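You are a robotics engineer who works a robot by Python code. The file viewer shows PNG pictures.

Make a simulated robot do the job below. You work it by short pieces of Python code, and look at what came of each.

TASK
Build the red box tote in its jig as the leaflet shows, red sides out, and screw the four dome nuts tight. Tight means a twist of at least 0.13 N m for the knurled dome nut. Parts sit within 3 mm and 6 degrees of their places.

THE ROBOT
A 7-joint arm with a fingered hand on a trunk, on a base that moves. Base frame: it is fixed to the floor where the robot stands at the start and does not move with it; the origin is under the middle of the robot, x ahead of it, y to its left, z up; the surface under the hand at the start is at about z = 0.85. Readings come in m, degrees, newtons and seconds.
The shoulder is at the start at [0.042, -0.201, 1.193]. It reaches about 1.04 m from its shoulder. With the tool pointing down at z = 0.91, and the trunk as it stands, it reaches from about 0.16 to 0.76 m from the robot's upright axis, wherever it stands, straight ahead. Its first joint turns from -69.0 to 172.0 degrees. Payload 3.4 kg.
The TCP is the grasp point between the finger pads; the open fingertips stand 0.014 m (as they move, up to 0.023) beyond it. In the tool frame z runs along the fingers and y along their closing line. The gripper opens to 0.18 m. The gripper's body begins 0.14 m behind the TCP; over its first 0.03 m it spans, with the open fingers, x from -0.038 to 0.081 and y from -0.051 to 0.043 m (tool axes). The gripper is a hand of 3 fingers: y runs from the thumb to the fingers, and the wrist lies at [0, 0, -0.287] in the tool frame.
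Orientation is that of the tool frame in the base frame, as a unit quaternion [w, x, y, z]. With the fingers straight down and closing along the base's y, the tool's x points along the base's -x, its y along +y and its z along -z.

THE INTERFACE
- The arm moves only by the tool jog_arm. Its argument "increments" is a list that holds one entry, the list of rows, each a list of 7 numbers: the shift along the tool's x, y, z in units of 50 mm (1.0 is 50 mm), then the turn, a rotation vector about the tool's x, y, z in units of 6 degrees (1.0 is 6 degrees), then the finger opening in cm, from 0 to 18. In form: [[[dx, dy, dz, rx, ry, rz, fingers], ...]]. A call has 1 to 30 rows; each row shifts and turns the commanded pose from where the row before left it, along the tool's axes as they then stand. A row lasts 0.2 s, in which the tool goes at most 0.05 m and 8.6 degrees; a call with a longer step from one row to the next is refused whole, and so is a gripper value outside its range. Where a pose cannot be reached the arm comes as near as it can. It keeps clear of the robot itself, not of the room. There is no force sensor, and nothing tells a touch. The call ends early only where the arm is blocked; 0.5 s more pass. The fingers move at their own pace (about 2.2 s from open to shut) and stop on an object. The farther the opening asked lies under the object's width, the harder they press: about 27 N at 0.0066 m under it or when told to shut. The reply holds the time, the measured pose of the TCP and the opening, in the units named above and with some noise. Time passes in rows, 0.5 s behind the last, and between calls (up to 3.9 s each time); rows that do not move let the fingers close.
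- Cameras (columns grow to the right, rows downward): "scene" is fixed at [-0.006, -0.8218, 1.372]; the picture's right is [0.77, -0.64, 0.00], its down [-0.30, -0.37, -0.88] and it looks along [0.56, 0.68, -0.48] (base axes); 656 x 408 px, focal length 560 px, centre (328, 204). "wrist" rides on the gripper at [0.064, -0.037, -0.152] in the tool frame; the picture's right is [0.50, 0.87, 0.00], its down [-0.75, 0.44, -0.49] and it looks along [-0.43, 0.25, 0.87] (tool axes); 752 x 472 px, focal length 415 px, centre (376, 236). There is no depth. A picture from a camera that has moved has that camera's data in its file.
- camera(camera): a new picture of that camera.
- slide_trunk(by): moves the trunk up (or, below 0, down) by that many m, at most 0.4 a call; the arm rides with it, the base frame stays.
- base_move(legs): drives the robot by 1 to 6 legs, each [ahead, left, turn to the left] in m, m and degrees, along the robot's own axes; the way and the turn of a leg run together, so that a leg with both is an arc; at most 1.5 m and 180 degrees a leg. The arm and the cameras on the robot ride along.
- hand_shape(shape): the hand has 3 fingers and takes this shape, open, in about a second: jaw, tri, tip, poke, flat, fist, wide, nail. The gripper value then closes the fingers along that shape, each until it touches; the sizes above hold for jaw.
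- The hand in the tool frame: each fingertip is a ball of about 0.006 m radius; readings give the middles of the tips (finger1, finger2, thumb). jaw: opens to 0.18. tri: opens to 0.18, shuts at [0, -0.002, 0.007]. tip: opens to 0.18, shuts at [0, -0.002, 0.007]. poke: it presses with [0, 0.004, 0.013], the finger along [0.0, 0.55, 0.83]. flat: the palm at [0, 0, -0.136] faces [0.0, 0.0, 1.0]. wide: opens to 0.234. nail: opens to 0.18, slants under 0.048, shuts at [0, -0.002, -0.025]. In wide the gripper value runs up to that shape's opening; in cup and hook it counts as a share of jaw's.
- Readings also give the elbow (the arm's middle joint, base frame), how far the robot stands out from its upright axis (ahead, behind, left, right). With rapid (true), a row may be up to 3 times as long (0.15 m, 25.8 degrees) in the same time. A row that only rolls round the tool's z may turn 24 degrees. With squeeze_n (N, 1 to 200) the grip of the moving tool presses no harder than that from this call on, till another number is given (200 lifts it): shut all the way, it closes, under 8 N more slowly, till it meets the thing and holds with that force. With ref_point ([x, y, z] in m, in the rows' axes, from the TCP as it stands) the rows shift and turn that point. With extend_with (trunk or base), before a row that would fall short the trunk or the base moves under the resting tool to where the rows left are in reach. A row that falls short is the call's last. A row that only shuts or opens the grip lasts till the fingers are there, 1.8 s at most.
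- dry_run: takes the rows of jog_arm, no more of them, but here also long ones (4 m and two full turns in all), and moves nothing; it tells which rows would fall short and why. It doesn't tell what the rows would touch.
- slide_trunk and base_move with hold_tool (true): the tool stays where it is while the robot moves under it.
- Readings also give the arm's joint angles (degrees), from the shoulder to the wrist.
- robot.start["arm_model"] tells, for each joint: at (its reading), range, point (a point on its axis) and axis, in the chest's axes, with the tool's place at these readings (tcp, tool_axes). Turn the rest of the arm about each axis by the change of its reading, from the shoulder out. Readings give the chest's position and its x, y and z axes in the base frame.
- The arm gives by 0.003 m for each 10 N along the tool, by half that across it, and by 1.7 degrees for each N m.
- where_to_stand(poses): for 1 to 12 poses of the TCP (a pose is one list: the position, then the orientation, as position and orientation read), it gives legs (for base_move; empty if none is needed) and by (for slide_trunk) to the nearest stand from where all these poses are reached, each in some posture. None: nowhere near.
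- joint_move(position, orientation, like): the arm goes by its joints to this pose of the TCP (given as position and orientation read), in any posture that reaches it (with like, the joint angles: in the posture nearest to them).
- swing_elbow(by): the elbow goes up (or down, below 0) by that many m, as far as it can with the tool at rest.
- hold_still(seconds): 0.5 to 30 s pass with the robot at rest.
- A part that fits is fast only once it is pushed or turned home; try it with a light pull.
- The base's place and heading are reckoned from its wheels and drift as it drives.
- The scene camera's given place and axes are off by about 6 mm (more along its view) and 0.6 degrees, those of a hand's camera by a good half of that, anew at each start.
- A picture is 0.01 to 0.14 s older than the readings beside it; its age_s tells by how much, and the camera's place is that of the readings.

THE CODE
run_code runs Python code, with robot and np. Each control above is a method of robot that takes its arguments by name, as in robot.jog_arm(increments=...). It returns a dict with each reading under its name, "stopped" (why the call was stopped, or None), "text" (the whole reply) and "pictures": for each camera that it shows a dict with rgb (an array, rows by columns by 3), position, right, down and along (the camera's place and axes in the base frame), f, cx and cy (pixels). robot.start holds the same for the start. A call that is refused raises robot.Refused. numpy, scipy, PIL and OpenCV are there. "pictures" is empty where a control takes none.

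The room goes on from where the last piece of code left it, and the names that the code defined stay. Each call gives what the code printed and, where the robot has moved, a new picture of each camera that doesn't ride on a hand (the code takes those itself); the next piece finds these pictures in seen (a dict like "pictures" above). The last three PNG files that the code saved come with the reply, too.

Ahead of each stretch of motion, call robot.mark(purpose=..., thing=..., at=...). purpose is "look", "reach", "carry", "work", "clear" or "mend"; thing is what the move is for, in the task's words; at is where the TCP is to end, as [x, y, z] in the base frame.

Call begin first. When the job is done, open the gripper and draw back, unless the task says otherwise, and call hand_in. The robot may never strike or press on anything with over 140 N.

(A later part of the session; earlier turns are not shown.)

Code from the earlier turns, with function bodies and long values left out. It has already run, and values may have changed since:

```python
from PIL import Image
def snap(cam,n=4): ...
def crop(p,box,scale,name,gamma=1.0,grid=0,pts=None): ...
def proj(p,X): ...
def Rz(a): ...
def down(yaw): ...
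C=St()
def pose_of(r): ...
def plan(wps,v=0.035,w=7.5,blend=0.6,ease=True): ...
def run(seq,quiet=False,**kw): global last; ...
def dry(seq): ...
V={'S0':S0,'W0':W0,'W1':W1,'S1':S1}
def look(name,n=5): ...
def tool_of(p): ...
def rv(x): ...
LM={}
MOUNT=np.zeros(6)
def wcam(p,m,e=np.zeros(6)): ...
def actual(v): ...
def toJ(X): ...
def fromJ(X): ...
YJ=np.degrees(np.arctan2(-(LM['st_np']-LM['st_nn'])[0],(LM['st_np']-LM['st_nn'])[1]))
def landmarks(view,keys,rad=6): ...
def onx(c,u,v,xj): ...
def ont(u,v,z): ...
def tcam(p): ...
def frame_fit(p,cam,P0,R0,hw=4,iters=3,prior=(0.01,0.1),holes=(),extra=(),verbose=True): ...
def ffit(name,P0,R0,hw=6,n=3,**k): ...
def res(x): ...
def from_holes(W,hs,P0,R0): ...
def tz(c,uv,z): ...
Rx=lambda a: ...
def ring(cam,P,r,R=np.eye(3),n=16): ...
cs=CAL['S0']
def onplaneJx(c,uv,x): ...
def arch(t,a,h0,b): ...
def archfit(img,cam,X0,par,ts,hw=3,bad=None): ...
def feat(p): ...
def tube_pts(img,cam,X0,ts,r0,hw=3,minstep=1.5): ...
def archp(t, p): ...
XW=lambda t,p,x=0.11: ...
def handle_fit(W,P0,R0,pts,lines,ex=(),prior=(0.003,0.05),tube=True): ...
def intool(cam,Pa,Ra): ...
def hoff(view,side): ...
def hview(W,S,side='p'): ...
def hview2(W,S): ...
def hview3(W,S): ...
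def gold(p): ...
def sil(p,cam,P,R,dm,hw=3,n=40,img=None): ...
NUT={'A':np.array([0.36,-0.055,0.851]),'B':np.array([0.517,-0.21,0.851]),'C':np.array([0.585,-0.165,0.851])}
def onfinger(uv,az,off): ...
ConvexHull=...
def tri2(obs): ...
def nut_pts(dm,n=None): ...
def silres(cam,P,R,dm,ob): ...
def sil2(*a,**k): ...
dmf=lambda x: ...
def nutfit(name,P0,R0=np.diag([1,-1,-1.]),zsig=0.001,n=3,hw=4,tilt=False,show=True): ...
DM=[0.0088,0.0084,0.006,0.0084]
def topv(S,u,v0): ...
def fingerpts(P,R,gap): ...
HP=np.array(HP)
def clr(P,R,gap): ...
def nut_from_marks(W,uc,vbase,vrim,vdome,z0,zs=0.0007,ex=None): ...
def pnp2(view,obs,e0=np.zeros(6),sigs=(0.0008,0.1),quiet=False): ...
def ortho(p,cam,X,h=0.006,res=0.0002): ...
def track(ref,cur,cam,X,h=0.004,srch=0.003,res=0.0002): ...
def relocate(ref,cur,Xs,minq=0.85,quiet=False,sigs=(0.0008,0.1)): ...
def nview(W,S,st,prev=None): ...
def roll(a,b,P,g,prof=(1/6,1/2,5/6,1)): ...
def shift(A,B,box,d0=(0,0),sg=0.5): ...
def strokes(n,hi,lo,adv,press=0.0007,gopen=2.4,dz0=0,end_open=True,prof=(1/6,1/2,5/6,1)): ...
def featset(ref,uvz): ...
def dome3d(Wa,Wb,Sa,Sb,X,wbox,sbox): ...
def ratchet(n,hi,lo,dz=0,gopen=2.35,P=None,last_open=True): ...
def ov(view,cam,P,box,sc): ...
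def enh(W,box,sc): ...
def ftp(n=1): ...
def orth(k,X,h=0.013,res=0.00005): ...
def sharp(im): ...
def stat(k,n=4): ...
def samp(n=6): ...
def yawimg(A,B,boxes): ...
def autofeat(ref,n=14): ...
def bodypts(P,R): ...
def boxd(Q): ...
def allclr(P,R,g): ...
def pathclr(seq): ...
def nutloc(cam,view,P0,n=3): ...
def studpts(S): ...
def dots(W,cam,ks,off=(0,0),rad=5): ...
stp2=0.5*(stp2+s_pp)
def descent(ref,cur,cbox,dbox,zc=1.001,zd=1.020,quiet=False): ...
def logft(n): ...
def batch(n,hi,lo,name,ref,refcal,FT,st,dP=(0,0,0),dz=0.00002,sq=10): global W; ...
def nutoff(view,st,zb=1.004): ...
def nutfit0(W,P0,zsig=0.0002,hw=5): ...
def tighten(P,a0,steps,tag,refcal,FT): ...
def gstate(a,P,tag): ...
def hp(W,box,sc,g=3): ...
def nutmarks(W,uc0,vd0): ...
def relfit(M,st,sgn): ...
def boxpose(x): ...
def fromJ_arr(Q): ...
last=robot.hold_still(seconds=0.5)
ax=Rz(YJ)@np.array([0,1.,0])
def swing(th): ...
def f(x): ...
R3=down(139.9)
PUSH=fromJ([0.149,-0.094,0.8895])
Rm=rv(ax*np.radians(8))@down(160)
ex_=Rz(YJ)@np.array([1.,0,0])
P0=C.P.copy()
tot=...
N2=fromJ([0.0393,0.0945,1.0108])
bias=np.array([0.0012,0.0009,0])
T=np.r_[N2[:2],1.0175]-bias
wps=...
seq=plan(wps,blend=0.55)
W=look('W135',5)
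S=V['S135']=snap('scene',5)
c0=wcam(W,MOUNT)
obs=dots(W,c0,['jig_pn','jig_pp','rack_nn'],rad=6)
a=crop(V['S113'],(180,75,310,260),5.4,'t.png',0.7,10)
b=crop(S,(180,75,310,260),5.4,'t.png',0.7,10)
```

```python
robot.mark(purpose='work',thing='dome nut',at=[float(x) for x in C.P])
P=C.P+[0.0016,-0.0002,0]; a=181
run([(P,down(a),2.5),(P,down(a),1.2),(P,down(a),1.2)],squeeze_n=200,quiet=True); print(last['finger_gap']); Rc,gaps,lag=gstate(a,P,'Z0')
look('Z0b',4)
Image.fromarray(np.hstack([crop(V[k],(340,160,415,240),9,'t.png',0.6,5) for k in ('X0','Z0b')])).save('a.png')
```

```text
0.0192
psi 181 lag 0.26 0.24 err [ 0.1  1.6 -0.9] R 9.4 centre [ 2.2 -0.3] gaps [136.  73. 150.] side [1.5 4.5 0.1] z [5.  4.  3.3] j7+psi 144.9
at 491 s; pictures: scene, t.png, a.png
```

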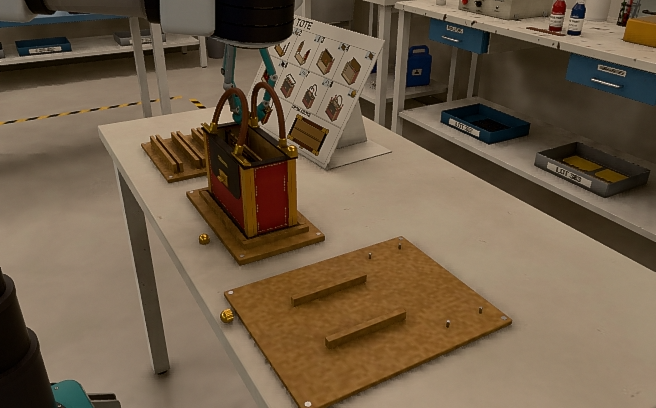

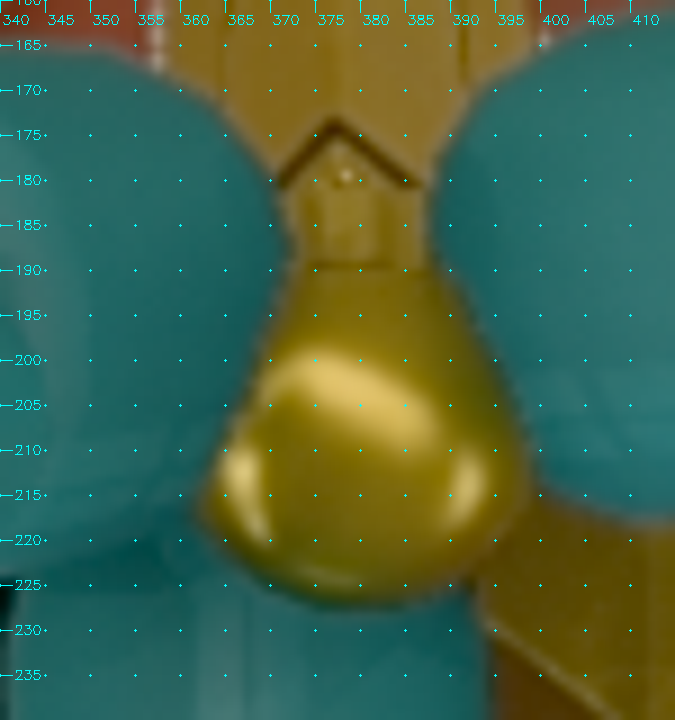

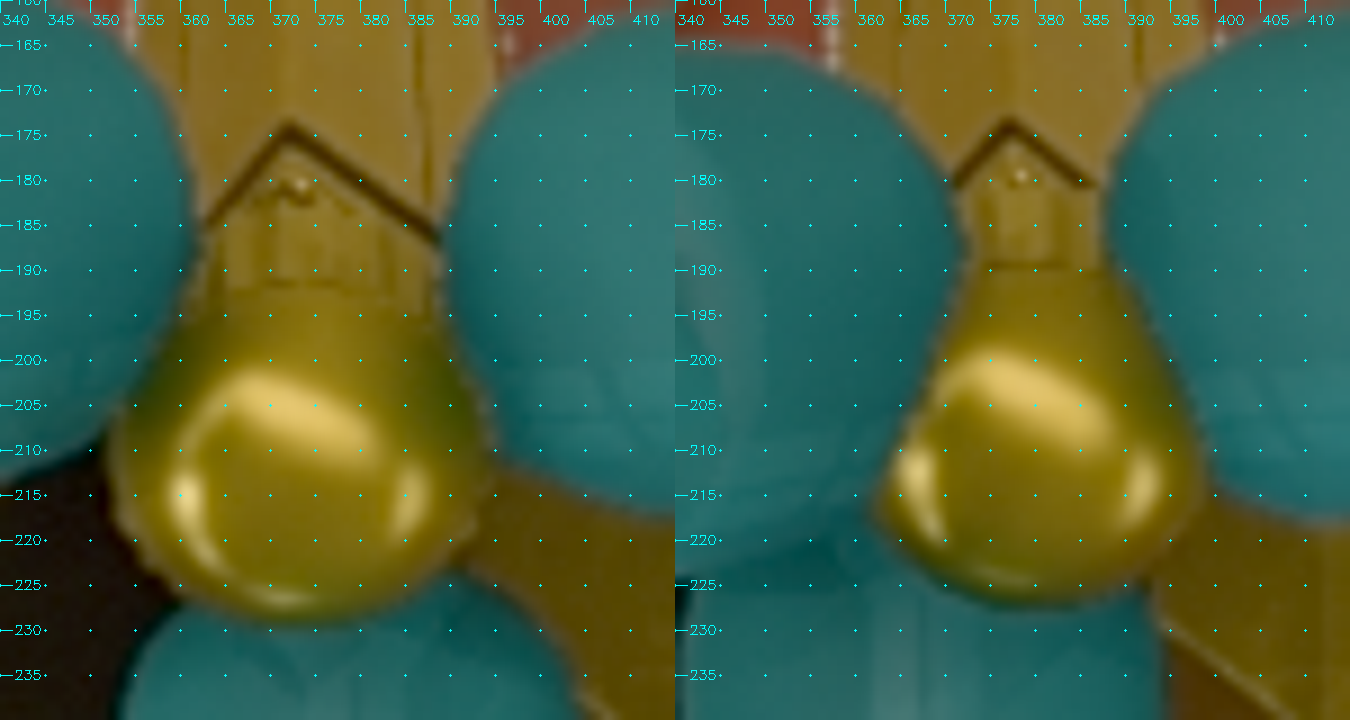

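```python
ks=['Z0b']; P=P+[0,-0.0006,0.0006]
for i in range(4):
    run([(P,down(a-3),1.2),(P,down(a-6),1.2)],quiet=True); a-=6
    Rc,gaps,lag=gstate(a,P,'Z%d'%(i+1)); ks.append('Z%d'%(i+1))
    if gaps.max()>160 or Rc<8 or (last['position'][1]-P[1])>0.0042: print('stop'); break
Image.fromarray(np.hstack([crop(V[k],(348,170,406,240),5.2,'t.png',0.6,10) for k in ks])).save('a.png')
```

```text
psi 175 lag 0.41 0.38 err [ 0.8  0.7 -1.5] R 9.3 centre [ 2.5 -0.5] gaps [141.  80. 139.] side [-1.   3.1  0.1] z [6.1 4.4 3.3] j7+psi 144.8
psi 169 lag 0.44 0.48 err [ 2.3  1.1 -0.4] R 8.4 centre [ 2.5 -0.2] gaps [146.  78. 136.] side [-1.3  2.7  0.3] z [6.3 3.6 2.4] j7+psi 144.6
psi 163 lag 0.56 0.67 err [ 2.3  1.5 -0.2] R 9.0 centre [3.  0.3] gaps [150.  76. 134.] side [-1.8  2.2  0.3] z [6.2 3.9 2.4] j7+psi 144.4
psi 157 lag 0.04 -0.23 err [ 2.8 -0.1  0.1] R 20.9 centre [-6.6 -7.5] gaps [158. 105.  96.] side [10.6 10.8 -0.3] z [-10.6  -7.6  -4. ] j7+psi 144.6
at 495 s; pictures: scene, t.png, a.png
```

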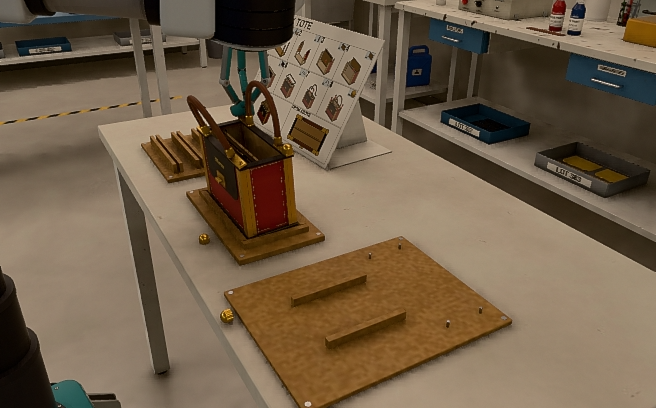

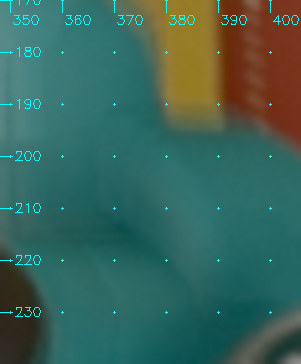

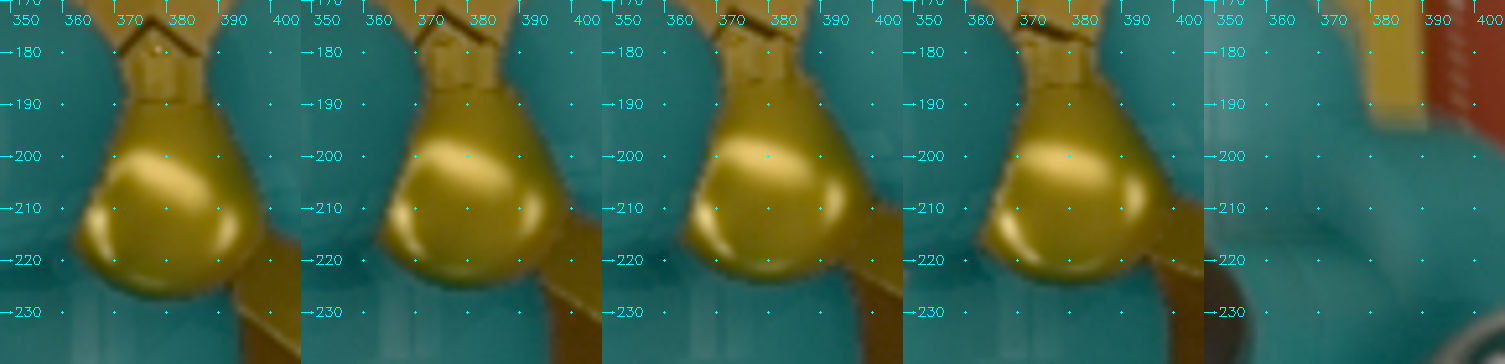

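```python
S=V['S140']=snap('scene',5); W=look('W140',4)
a_=crop(V['S132'],(160,70,320,265),4.6,'t.png',0.7,10); b=crop(S,(160,70,320,265),4.6,'t.png',0.7,10)
Image.fromarray(np.hstack([a_,b])).save('a.png')
crop(W,(0,0,752,472),1.8,'b.png',0.7,40)
crop(S,(215,85,285,145),12,'c.png',0.6,5)
print(tool_of(W)[0],C.P,last['fingertips'],last['finger_gap'])
```

```text
[0.5309 0.0474 1.0214] [0.5282 0.0493 1.0181] [[-0.0271, -0.0034, -0.0106], [0.011, -0.0188, -0.0076], [-0.0003, 0.0125, -0.004]] 0.0014
at 495 s; pictures: a.png, b.png, c.png
```

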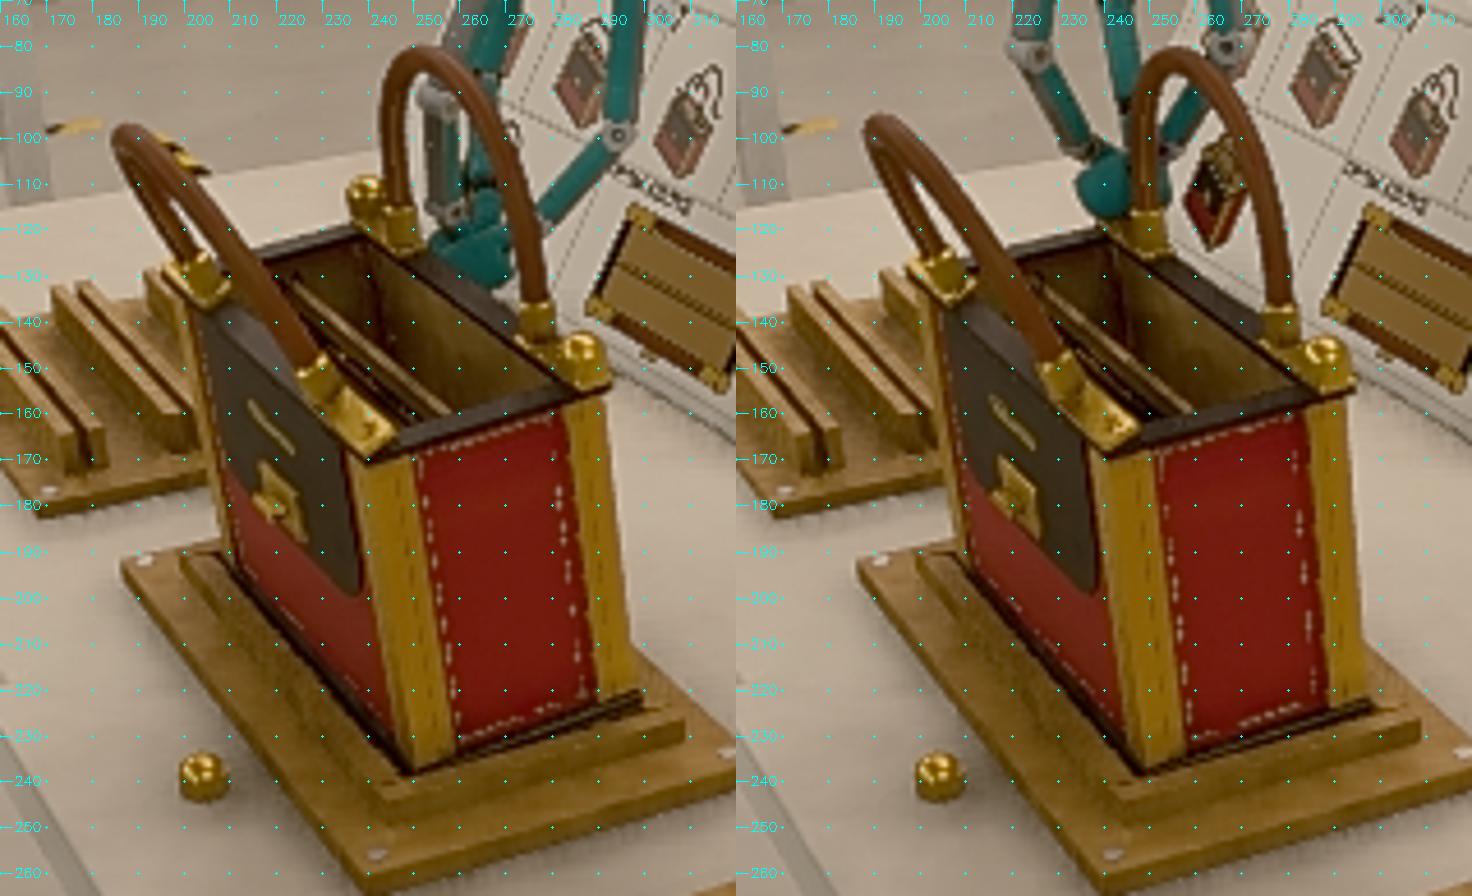

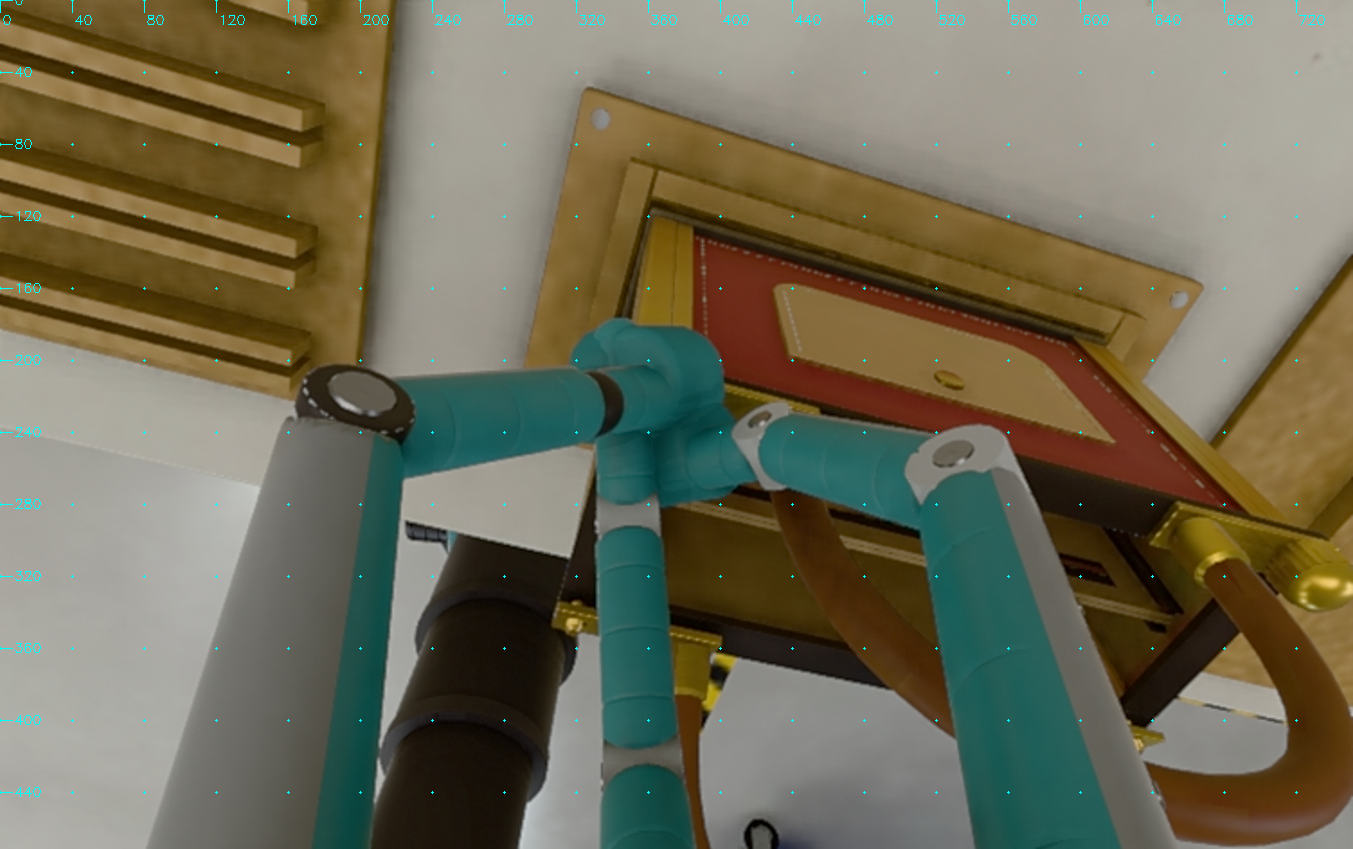

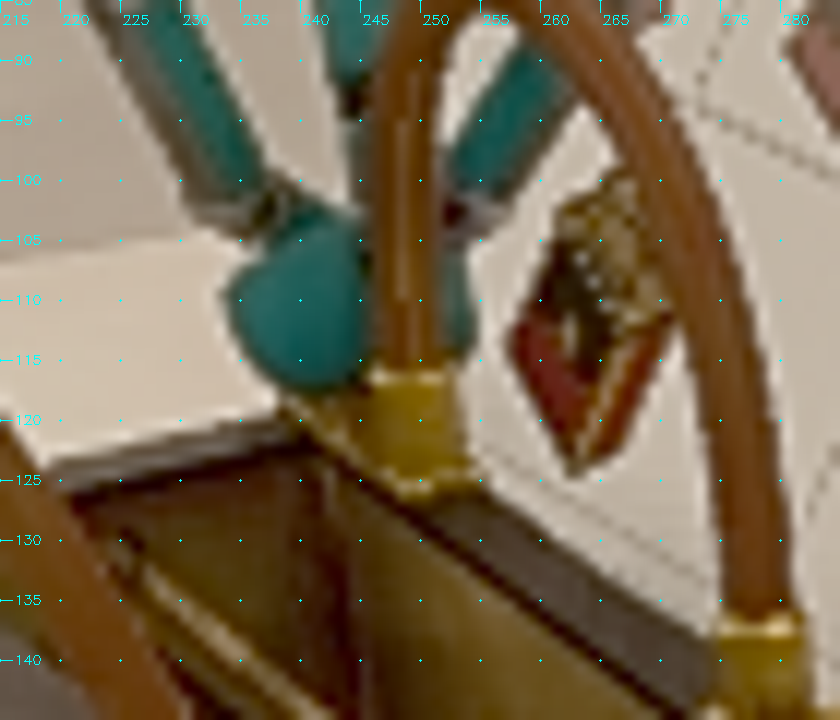

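```python
P=C.P.copy(); robot.mark(purpose='mend',thing='box tote',at=[float(x) for x in P+[0.012,0.012,0.034]])
seq=[(P+[0.001,0,0.004],down(157),1.2),(P+[0.001,0,0.012],down(158),1.2),(P+[0.002,0.002,0.022],down(160),2.5),(P+[0.006,0.007,0.030],down(163),4),(P+[0.012,0.012,0.034],down(165),4)]
print([allclr(*s_) for s_ in seq]); run(seq,squeeze_n=10); print(ftp())
S=V['S141']=snap('scene',5); W=look('W141',4)
a_=crop(V['S132'],(160,70,320,265),4.6,'t.png',0.7,10); b=crop(S,(160,70,320,265),4.6,'t.png',0.7,10)
Image.fromarray(np.hstack([a_,b])).save('a.png')
crop(W,(0,0,752,472),1.8,'b.png',0.7,40);
```

```text
[array([ 20.,  12., 161.,  73., 159.]), array([ 20.,  20., 163.,  81., 167.]), array([ 23.,  30., 166.,  91., 177.]), array([ 31.,  38., 173., 100., 185.]), array([ 36.,  42., 183., 106., 189.])]
t 496.4 P [0.5422 0.063  1.0505] err mm [ 2.   1.7 -1.6] rot err [0.01 0.11 0.05] yaw 165.1 gap 0.0407 q [85.6, 38.4, -78.8, 93.8, -93.6, 98.4, -20.3] stopped None
('rad', array([26.8, 25.5, 26.1]), 'az', array([ 30., 150., -89.]), 'z', array([7.7, 7.2, 7.6]))
at 496 s; pictures: scene, t.png, a.png, b.png
```

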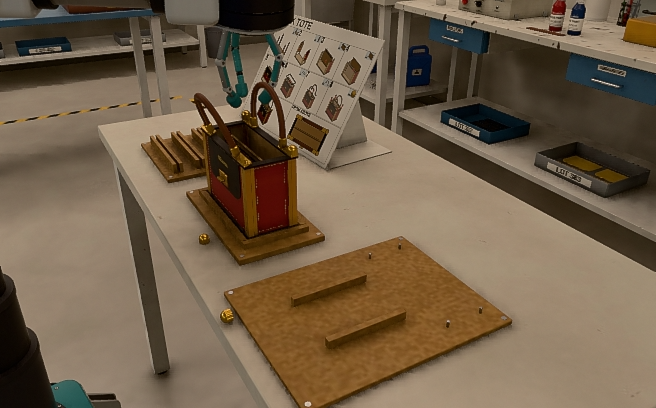

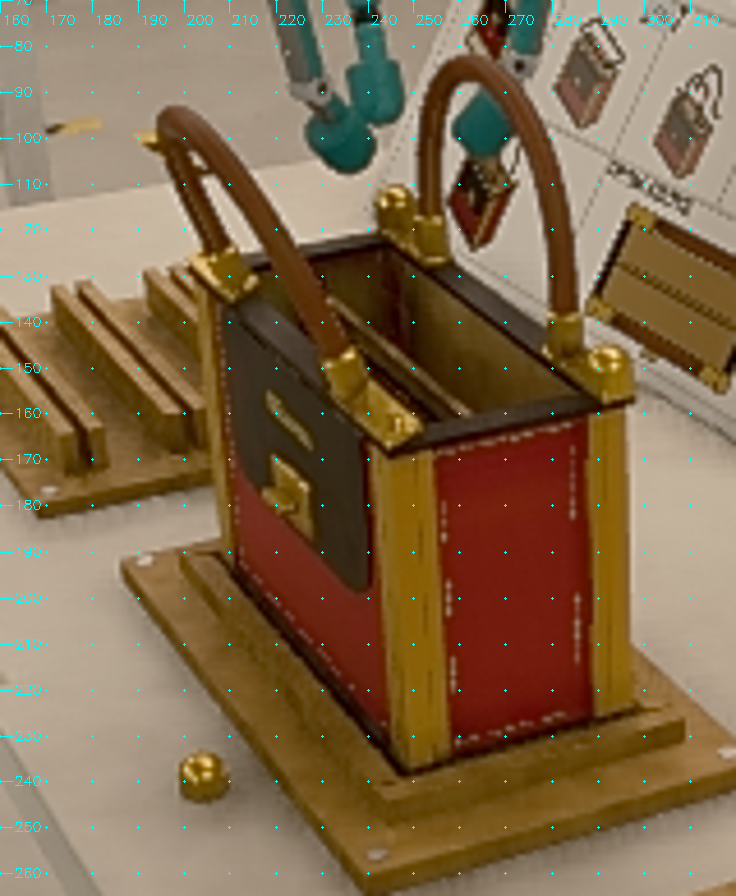

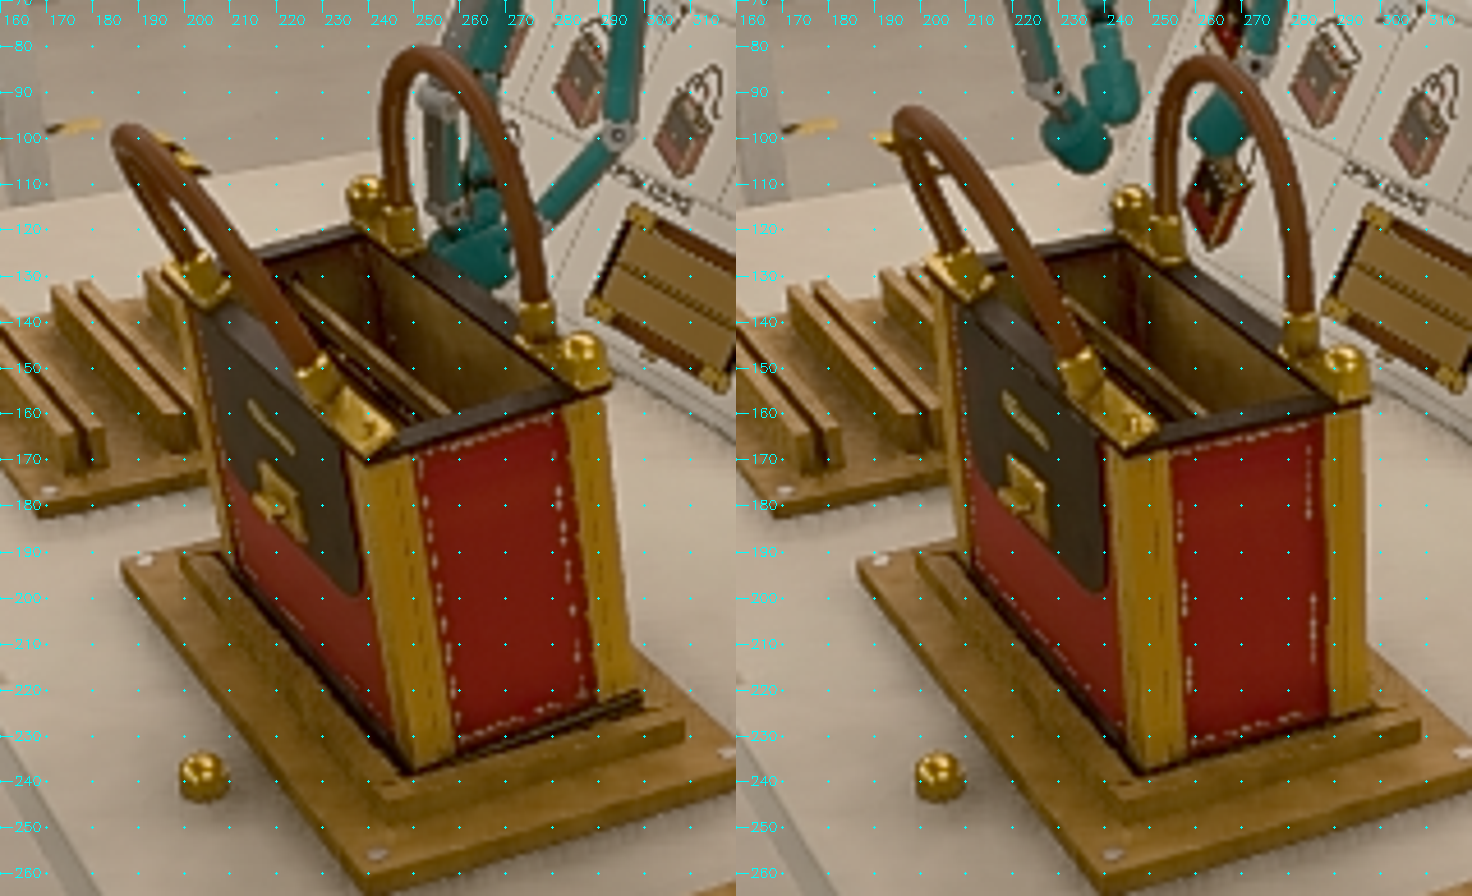

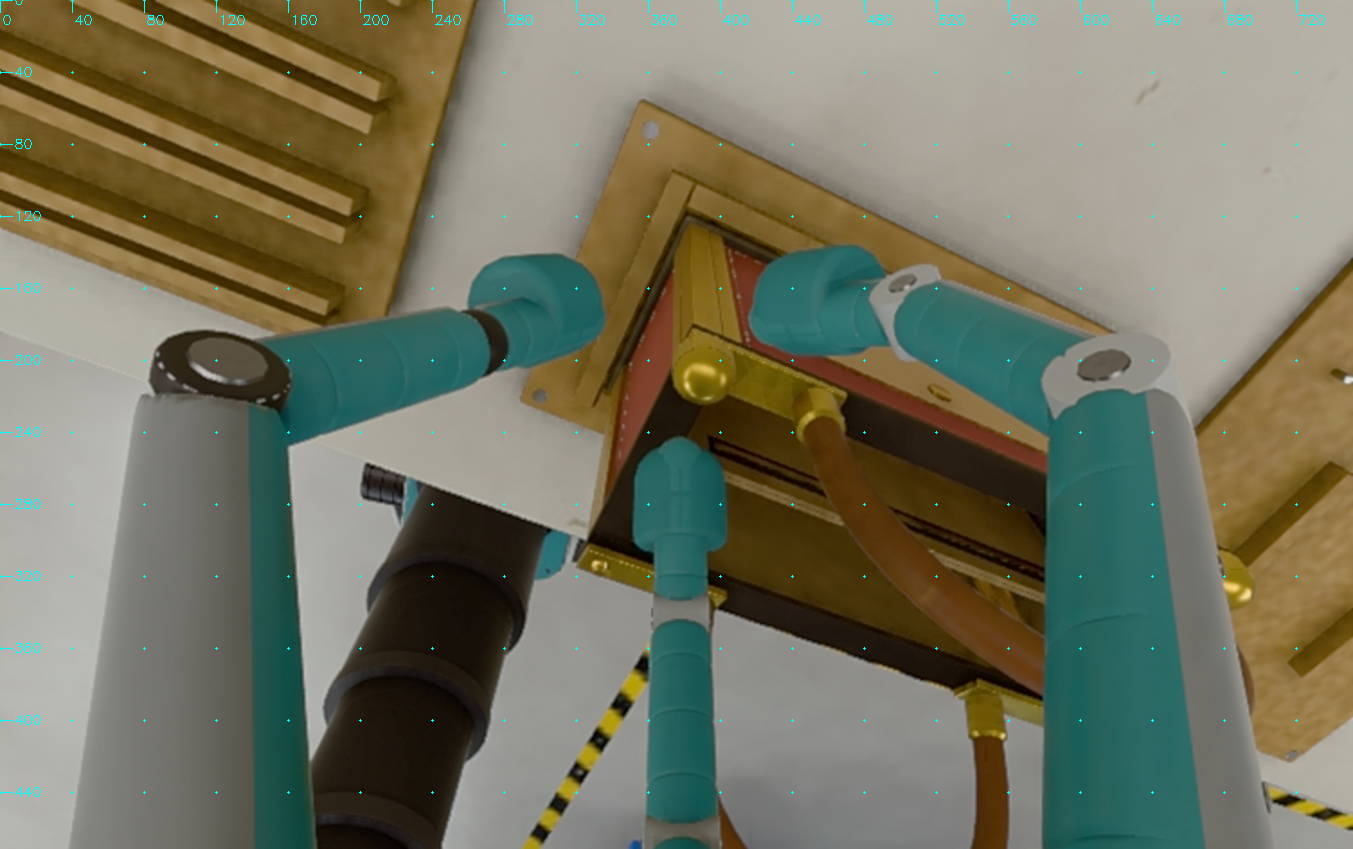

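```python
HJ=np.array([toJ(p) for p in HP]); fr=HJ[:,0]<0; print(HJ[fr].min(0),HJ[fr].max(0),fr.sum())
HP0=HP.copy(); S=V['S141']
def leanpts(th,dx=0):
    pv=np.array([-0.048 if th<0 else -0.0345,0,1.0005]); Q=(HJ[fr]-pv)@rv(np.array([0,np.radians(th),0])).T+pv+[dx,0,0]; return fromJ_arr(Q)
ims=[crop(V['S113'],(185,80,255,170),8,'t.png',0.7,0,proj(cs,leanpts(0))[::3])]
for th in (-21,-24): ims.append(crop(S,(185,80,255,170),8,'t.png',0.7,0,proj(cs,leanpts(th))[::3]))
Image.fromarray(np.hstack(ims)).save('a.png')
```

```text
[-0.041  -0.0607  1.0035] [-0.041   0.0585  1.0925] 114
at 496 s; pictures: t.png, a.png
```

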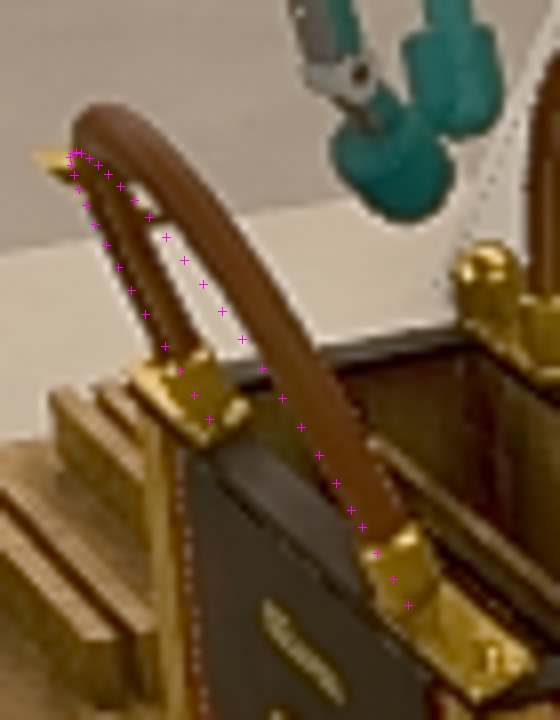

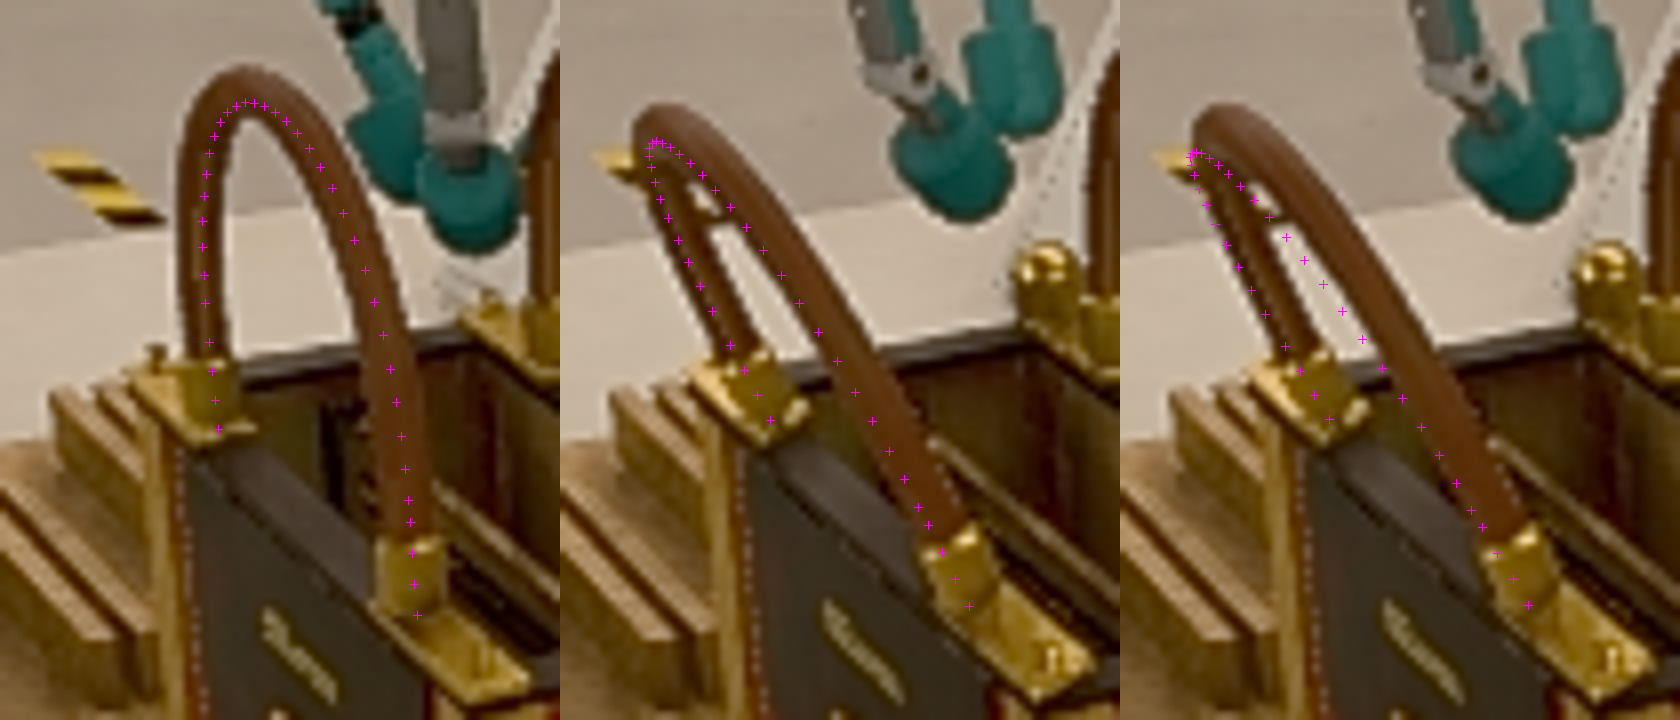

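```python
HP=np.vstack([HP0[~fr],leanpts(-20)]); NUTS_ON=['st_pn','st_pp']
R4=down(259.9); robot.mark(purpose='mend',thing='handle',at=[float(x) for x in fromJ([-0.036,-0.001,1.098])])
wps=[(fromJ([0.035,0.105,1.10]),down(185),3.8),(fromJ([-0.03,0.05,1.135]),down(232),3.6),(fromJ([-0.067,-0.001,1.122]),R4,3.6)]
seq=plan(wps,v=0.035,w=8.3,blend=0.6); cl=np.array([allclr(*s_) for s_ in seq]); print(cl.min(0)); dry(seq)
assert cl[:,0].min()>15
run(seq); W=look('W142',4); S=V['S142']=snap('scene',4)
c0=wcam(W,MOUNT)
crop(W,(0,0,752,472),1.8,'b.png',0.7,40,np.vstack([proj(c0,leanpts(-20))[::3]]+[proj(c0,LM[k]) for k in LM if k[:3] in('boa','jig','rac','st_') and (LM[k]-c0['position'])@c0['along']>0.05]))
print({k:proj(c0,LM[k]).round(1) for k in LM if k[:3] in('boa','jig','rac','st_') and (LM[k]-c0['position'])@c0['along']>0.05})
```

```text
[ 25.  52.  39. 116. 199.]
13 rows: every row is in reach
fingertips at the last pose, as now bent (base frame): [[0.424, -0.004, 1.114], [0.416, -0.048, 1.114], [0.381, -0.019, 1.114]]
t 499.5 P [ 0.4065 -0.0241  1.1225] err mm [0.  0.4 0.5] rot err [-0.16  0.01  0.12] yaw -100.0 gap 0.0361 q [93.0, 58.6, -77.0, 118.8, -81.8, 102.7, -108.8] stopped None
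{'board_nn': array([181.6, 365.9]), 'board_np': array([244.6, 232.8]), 'board_pn': array([375.7, 436.1]), 'board_pp': array([466.9, 334.7]), 'jig_nn': array([313.5, 199.5]), 'jig_np': array([451.1, -53.9]), 'jig_pn': array([423.3, 254.5]), 'jig_pp': array([581. ,  40.9]), 'rack_nn': array([ 507.6, -203.1]), 'rack_np': array([ 775.7, -716.6]), 'rack_pn': array([690.9, -43.8]), 'st_nn': array([343.2, 263.7]), 'st_np': array([501.4,  14.2]), 'st_pn': array([433.4, 305.9]), 'st_pp': array([608.6,  89.9]), 'rack_pp': array([ 975.1, -405.9])}
at 500 s; pictures: scene, b.png
```

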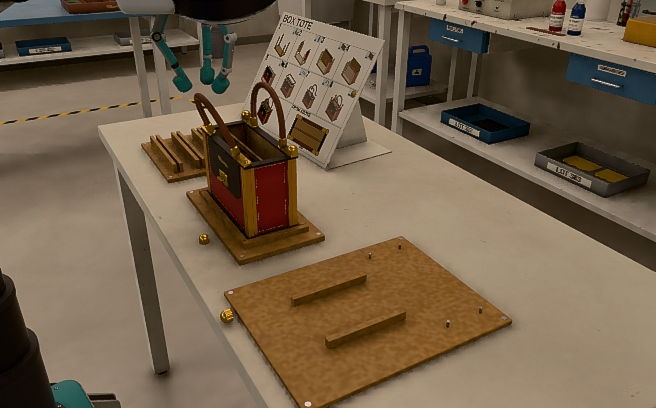

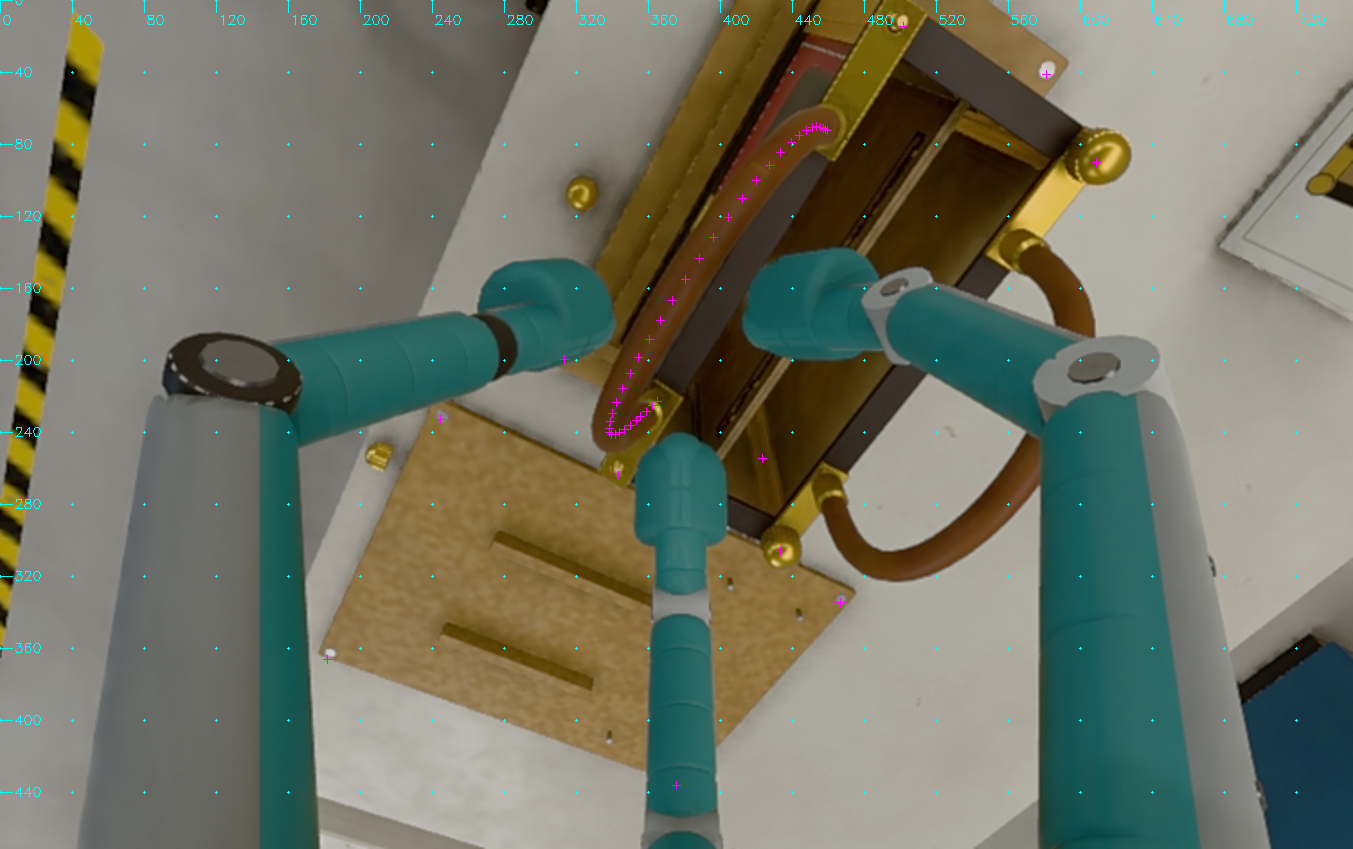

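```python
def cage(th,g):
    t=np.radians(th); x=-0.048+0.007*np.cos(t)+0.092*np.sin(t); z=1.0005-0.007*np.sin(t)+0.092*np.cos(t); rb=g*0.005+0.006
    return (fromJ([x+rb/4-0.0003,-0.001,z+0.005]),R4,g)
wps=[cage(-20,3.6)+(0.012,),cage(-15,3.1)+(0.006,),cage(-9,2.9)+(0.005,),cage(-4,2.8)+(0.004,),cage(0,2.8)+(0.004,)]
run(plan(wps,blend=0.5),squeeze_n=8); print(ftp())
W=look('W143',4); S=V['S143']=snap('scene',5)
a_=crop(V['S113'],(180,70,310,200),5.4,'t.png',0.7,10); b=crop(S,(180,70,310,200),5.4,'t.png',0.7,10)
Image.fromarray(np.hstack([a_,b])).save('a.png')
crop(W,(200,0,660,340),2.8,'b.png',0.7,40);
```

```text
t 502.0 P [ 0.4374 -0.0296  1.0965] err mm [ 0.7  0.2 -1. ] rot err [-0.07  0.09  0.03] yaw -100.1 gap 0.0291 q [89.7, 57.8, -78.5, 114.4, -86.1, 100.2, -113.3] stopped None
('rad', array([20.4, 20.4, 21.1]), 'az', array([ 29., 151., -89.]), 'z', array([7.2, 6.4, 7.4]))
at 502 s; pictures: scene, t.png, a.png, b.png
```

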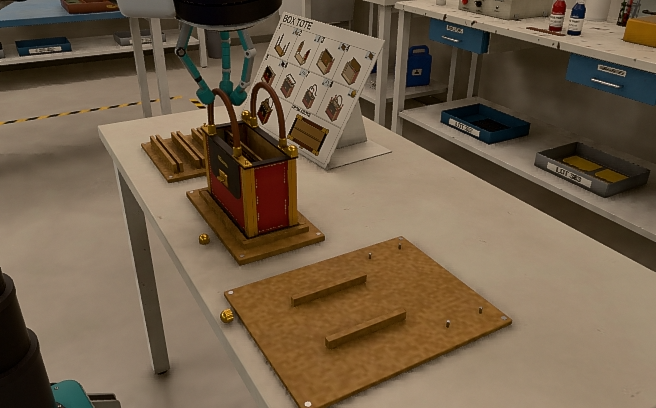

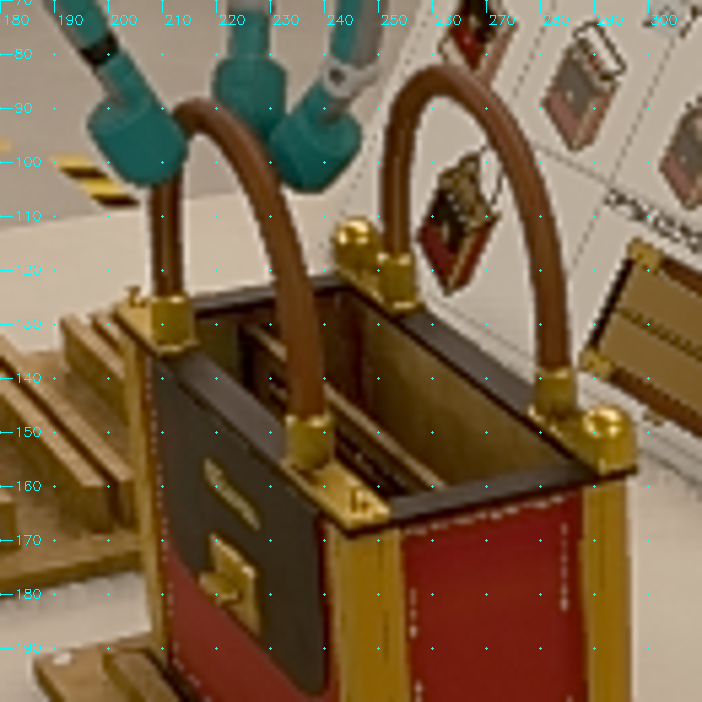

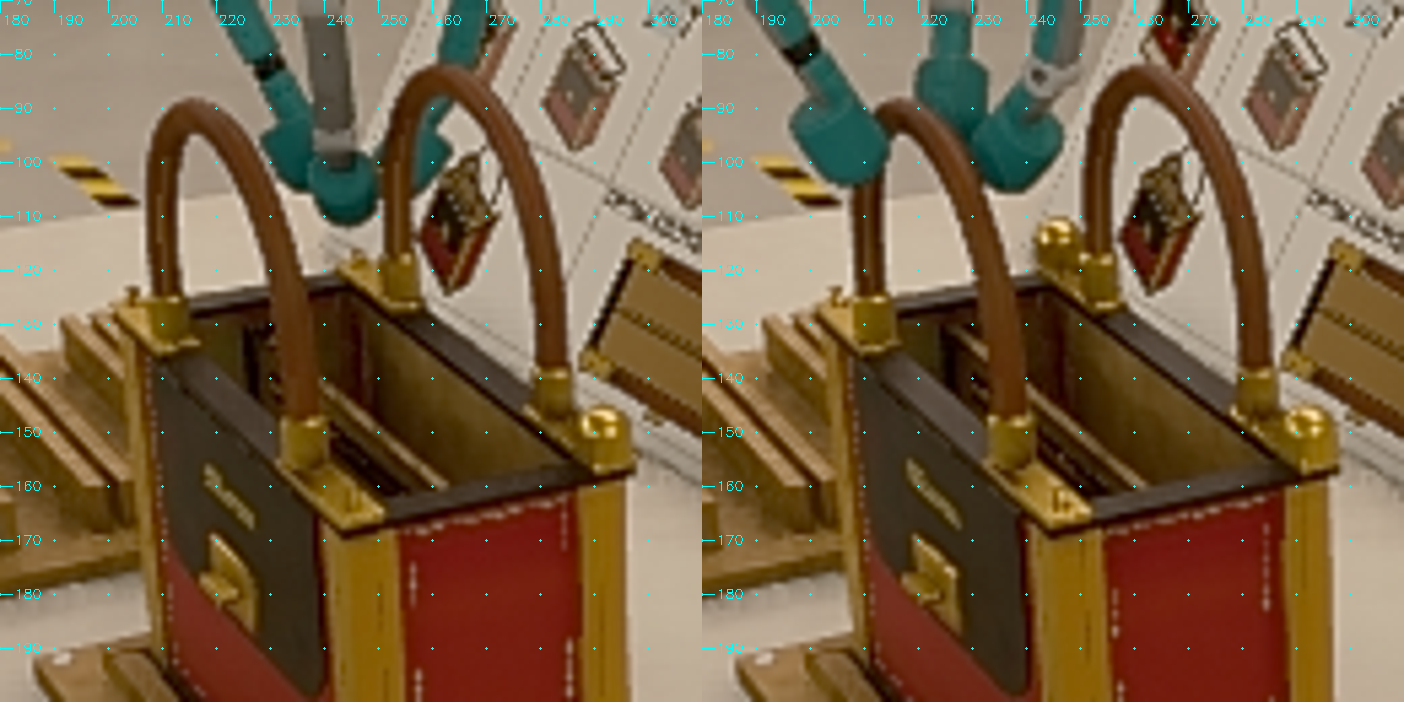

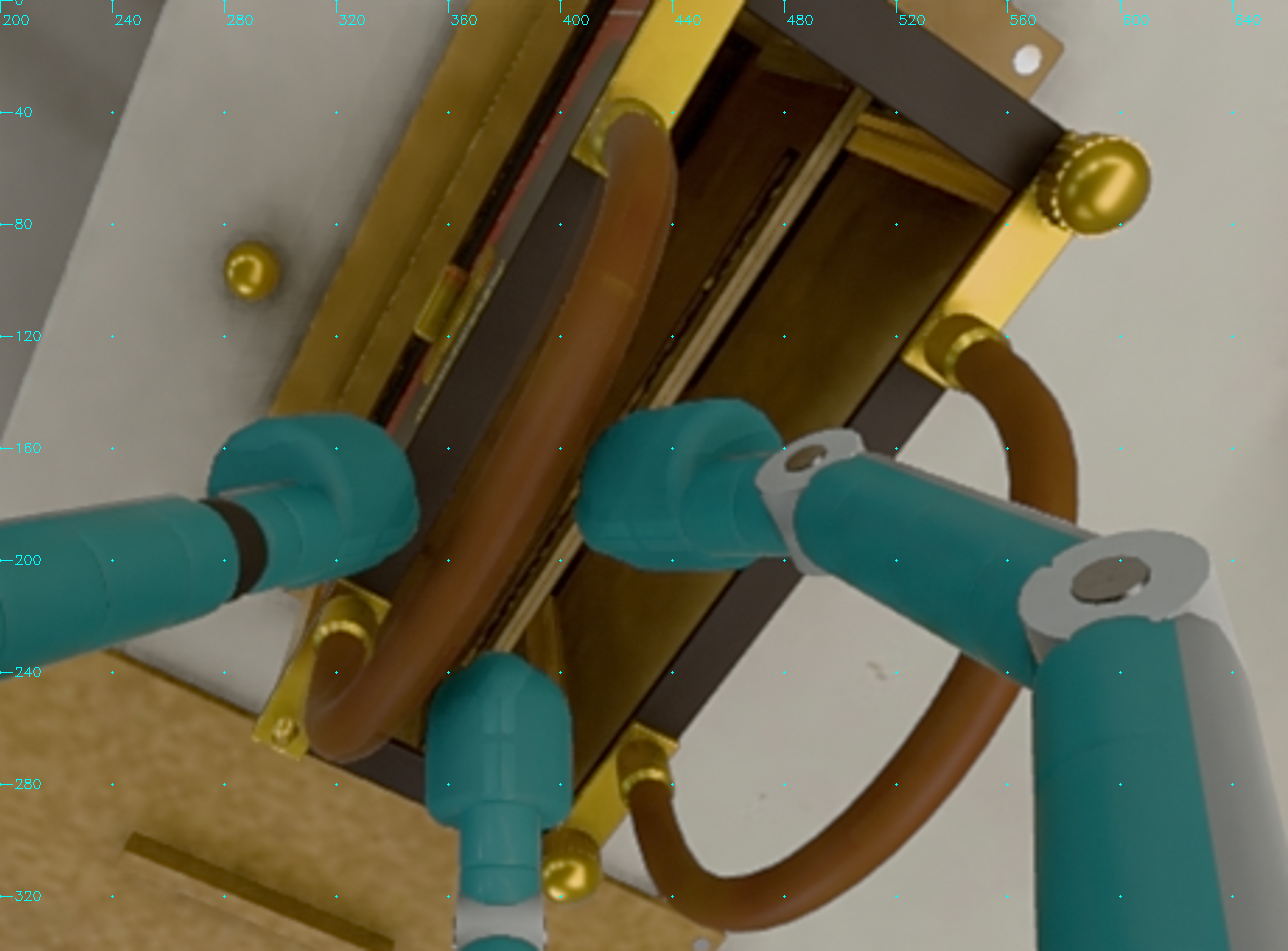

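```python
HP=HP0.copy()
c0=wcam(W,MOUNT); print(nutloc(c0,W,NUT['A']),NUT['A'])
NA=NUT['A'].copy(); print(toJ(NA))
RA=rv(ax*np.radians(-4))@down(265)
HA=NA+[0,0,0.0365]+np.r_[(RA@[0,0,-0.029])[:2],0]-[0.0005,0.0004,0]
P0=C.P.copy()
wps=[(P0+[0,0,0.026],R4,3.8,0.02),(fromJ([-0.10,-0.012,1.122]),R4,3.4),(fromJ([-0.128,-0.03,1.06]),rv(ax*np.radians(-2))@down(263),3.0),(fromJ([-0.118,-0.04,0.94]),RA,3.0),(HA,RA,3.0,0.025)]
seq=plan(wps,blend=0.5)
for s_ in seq: print((toJ(s_[0])*1000).round(0),round(s_[2],1),allclr(*s_))
print(allclr(HA-[0,0,0.022],RA,2.5)); dry(seq)
cl_=tz(c0,np.array([355.5,110.]),0.945); print('clasp knob',toJ(cl_)*1000)
F=np.array([toJ(p) for p in fingerpts(HA-[0,0,0.022],RA,2.5)]); print(F[np.argmin(np.linalg.norm(F-toJ(cl_),axis=1))]*1000)
```

```text
(array([ 0.3624, -0.0557,  0.8491]), np.float64(0.30803523827387735)) [ 0.3621 -0.0565  0.8491]
[-0.1051 -0.0403  0.8491]
[ -37.   -1. 1109.] 3.2 [ 14.  98. 128. 154. 245.]
[ -47.   -3. 1121.] 3.6 [ 19. 110. 139. 167. 257.]
[ -77.   -8. 1122.] 3.5 [ 28. 112. 155. 164. 258.]
[-103.  -15. 1110.] 3.3 [ 45. 108. 163. 154. 247.]
[-118.  -23. 1082.] 3.1 [ 50.  91. 157. 131. 221.]
[-126.  -30. 1051.] 3.0 [ 56.  76. 147. 106. 192.]
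[-124.  -34. 1017.] 3.0 [ 54.  59. 136.  77. 160.]
[-122.  -36.  983.] 3.0 [ 51.  46. 128.  52. 127.]
[-119.  -39.  950.] 3.0 [ 49.  39. 121.  38.  95.]
[-115.  -40.  923.] 3.0 [ 48.  34. 117.  32.  69.]
[-110.  -41.  899.] 3.0 [ 47.  29. 118.  25.  46.]
[-108.  -41.  886.] 3.0 [ 47.  27. 120.  24.  34.]
[ 52.  28. 128.  21.  23.]
12 rows: every row is in reach
fingertips at the last pose, as now bent (base frame): [[0.373, -0.04, 0.878], [0.37, -0.075, 0.879], [0.341, -0.055, 0.876]]
clasp knob [-53.1487  -0.086  945.    ]
[-88.5205  11.7479 941.4794]
at 502 s; pictures: scene
```

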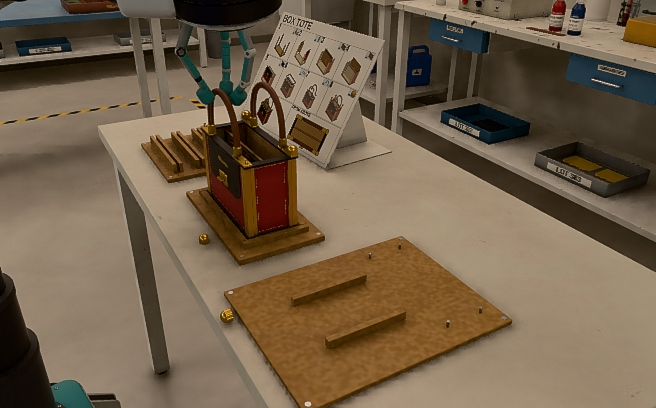

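```python
robot.mark(purpose='reach',thing='dome nut',at=[float(x) for x in HA-[0,0,0.022]])
run(seq,squeeze_n=8)
W=look('W144',4); S=V['S144']=snap('scene',4)
c0=wcam(W,MOUNT); Pn,mad=nutloc(c0,W,NA); print('nut (reading frame)',Pn,mad,tool_of(W)[0])
U=proj(c0,Pn+nut_pts(DM)); crop(W,(0,0,752,472),1.8,'b.png',0.7,40,np.vstack([U[ConvexHull(U).vertices][::5]]+[proj(c0,LM[k]) for k in LM if k[:3] in('boa','jig','rac','st_') and (LM[k]-c0['position'])@c0['along']>0.05]))
crop(S,(150,60,330,270),4.4,'a.png',0.7,10);
```

```text
t 505.1 P [ 0.3608 -0.0568  0.8851] err mm [ 1.2 -0.3 -0.5] rot err [ 0.05  0.07 -0.19] yaw -95.2 gap 0.0299 q [70.4, 67.9, -90.7, 127.8, -112.1, 78.4, -112.7] stopped None
nut (reading frame) [ 0.3623 -0.0554  0.8491] 0.3795218593873244 [ 0.3602 -0.0552  0.8845]
at 505 s; pictures: scene, b.png, a.png
```

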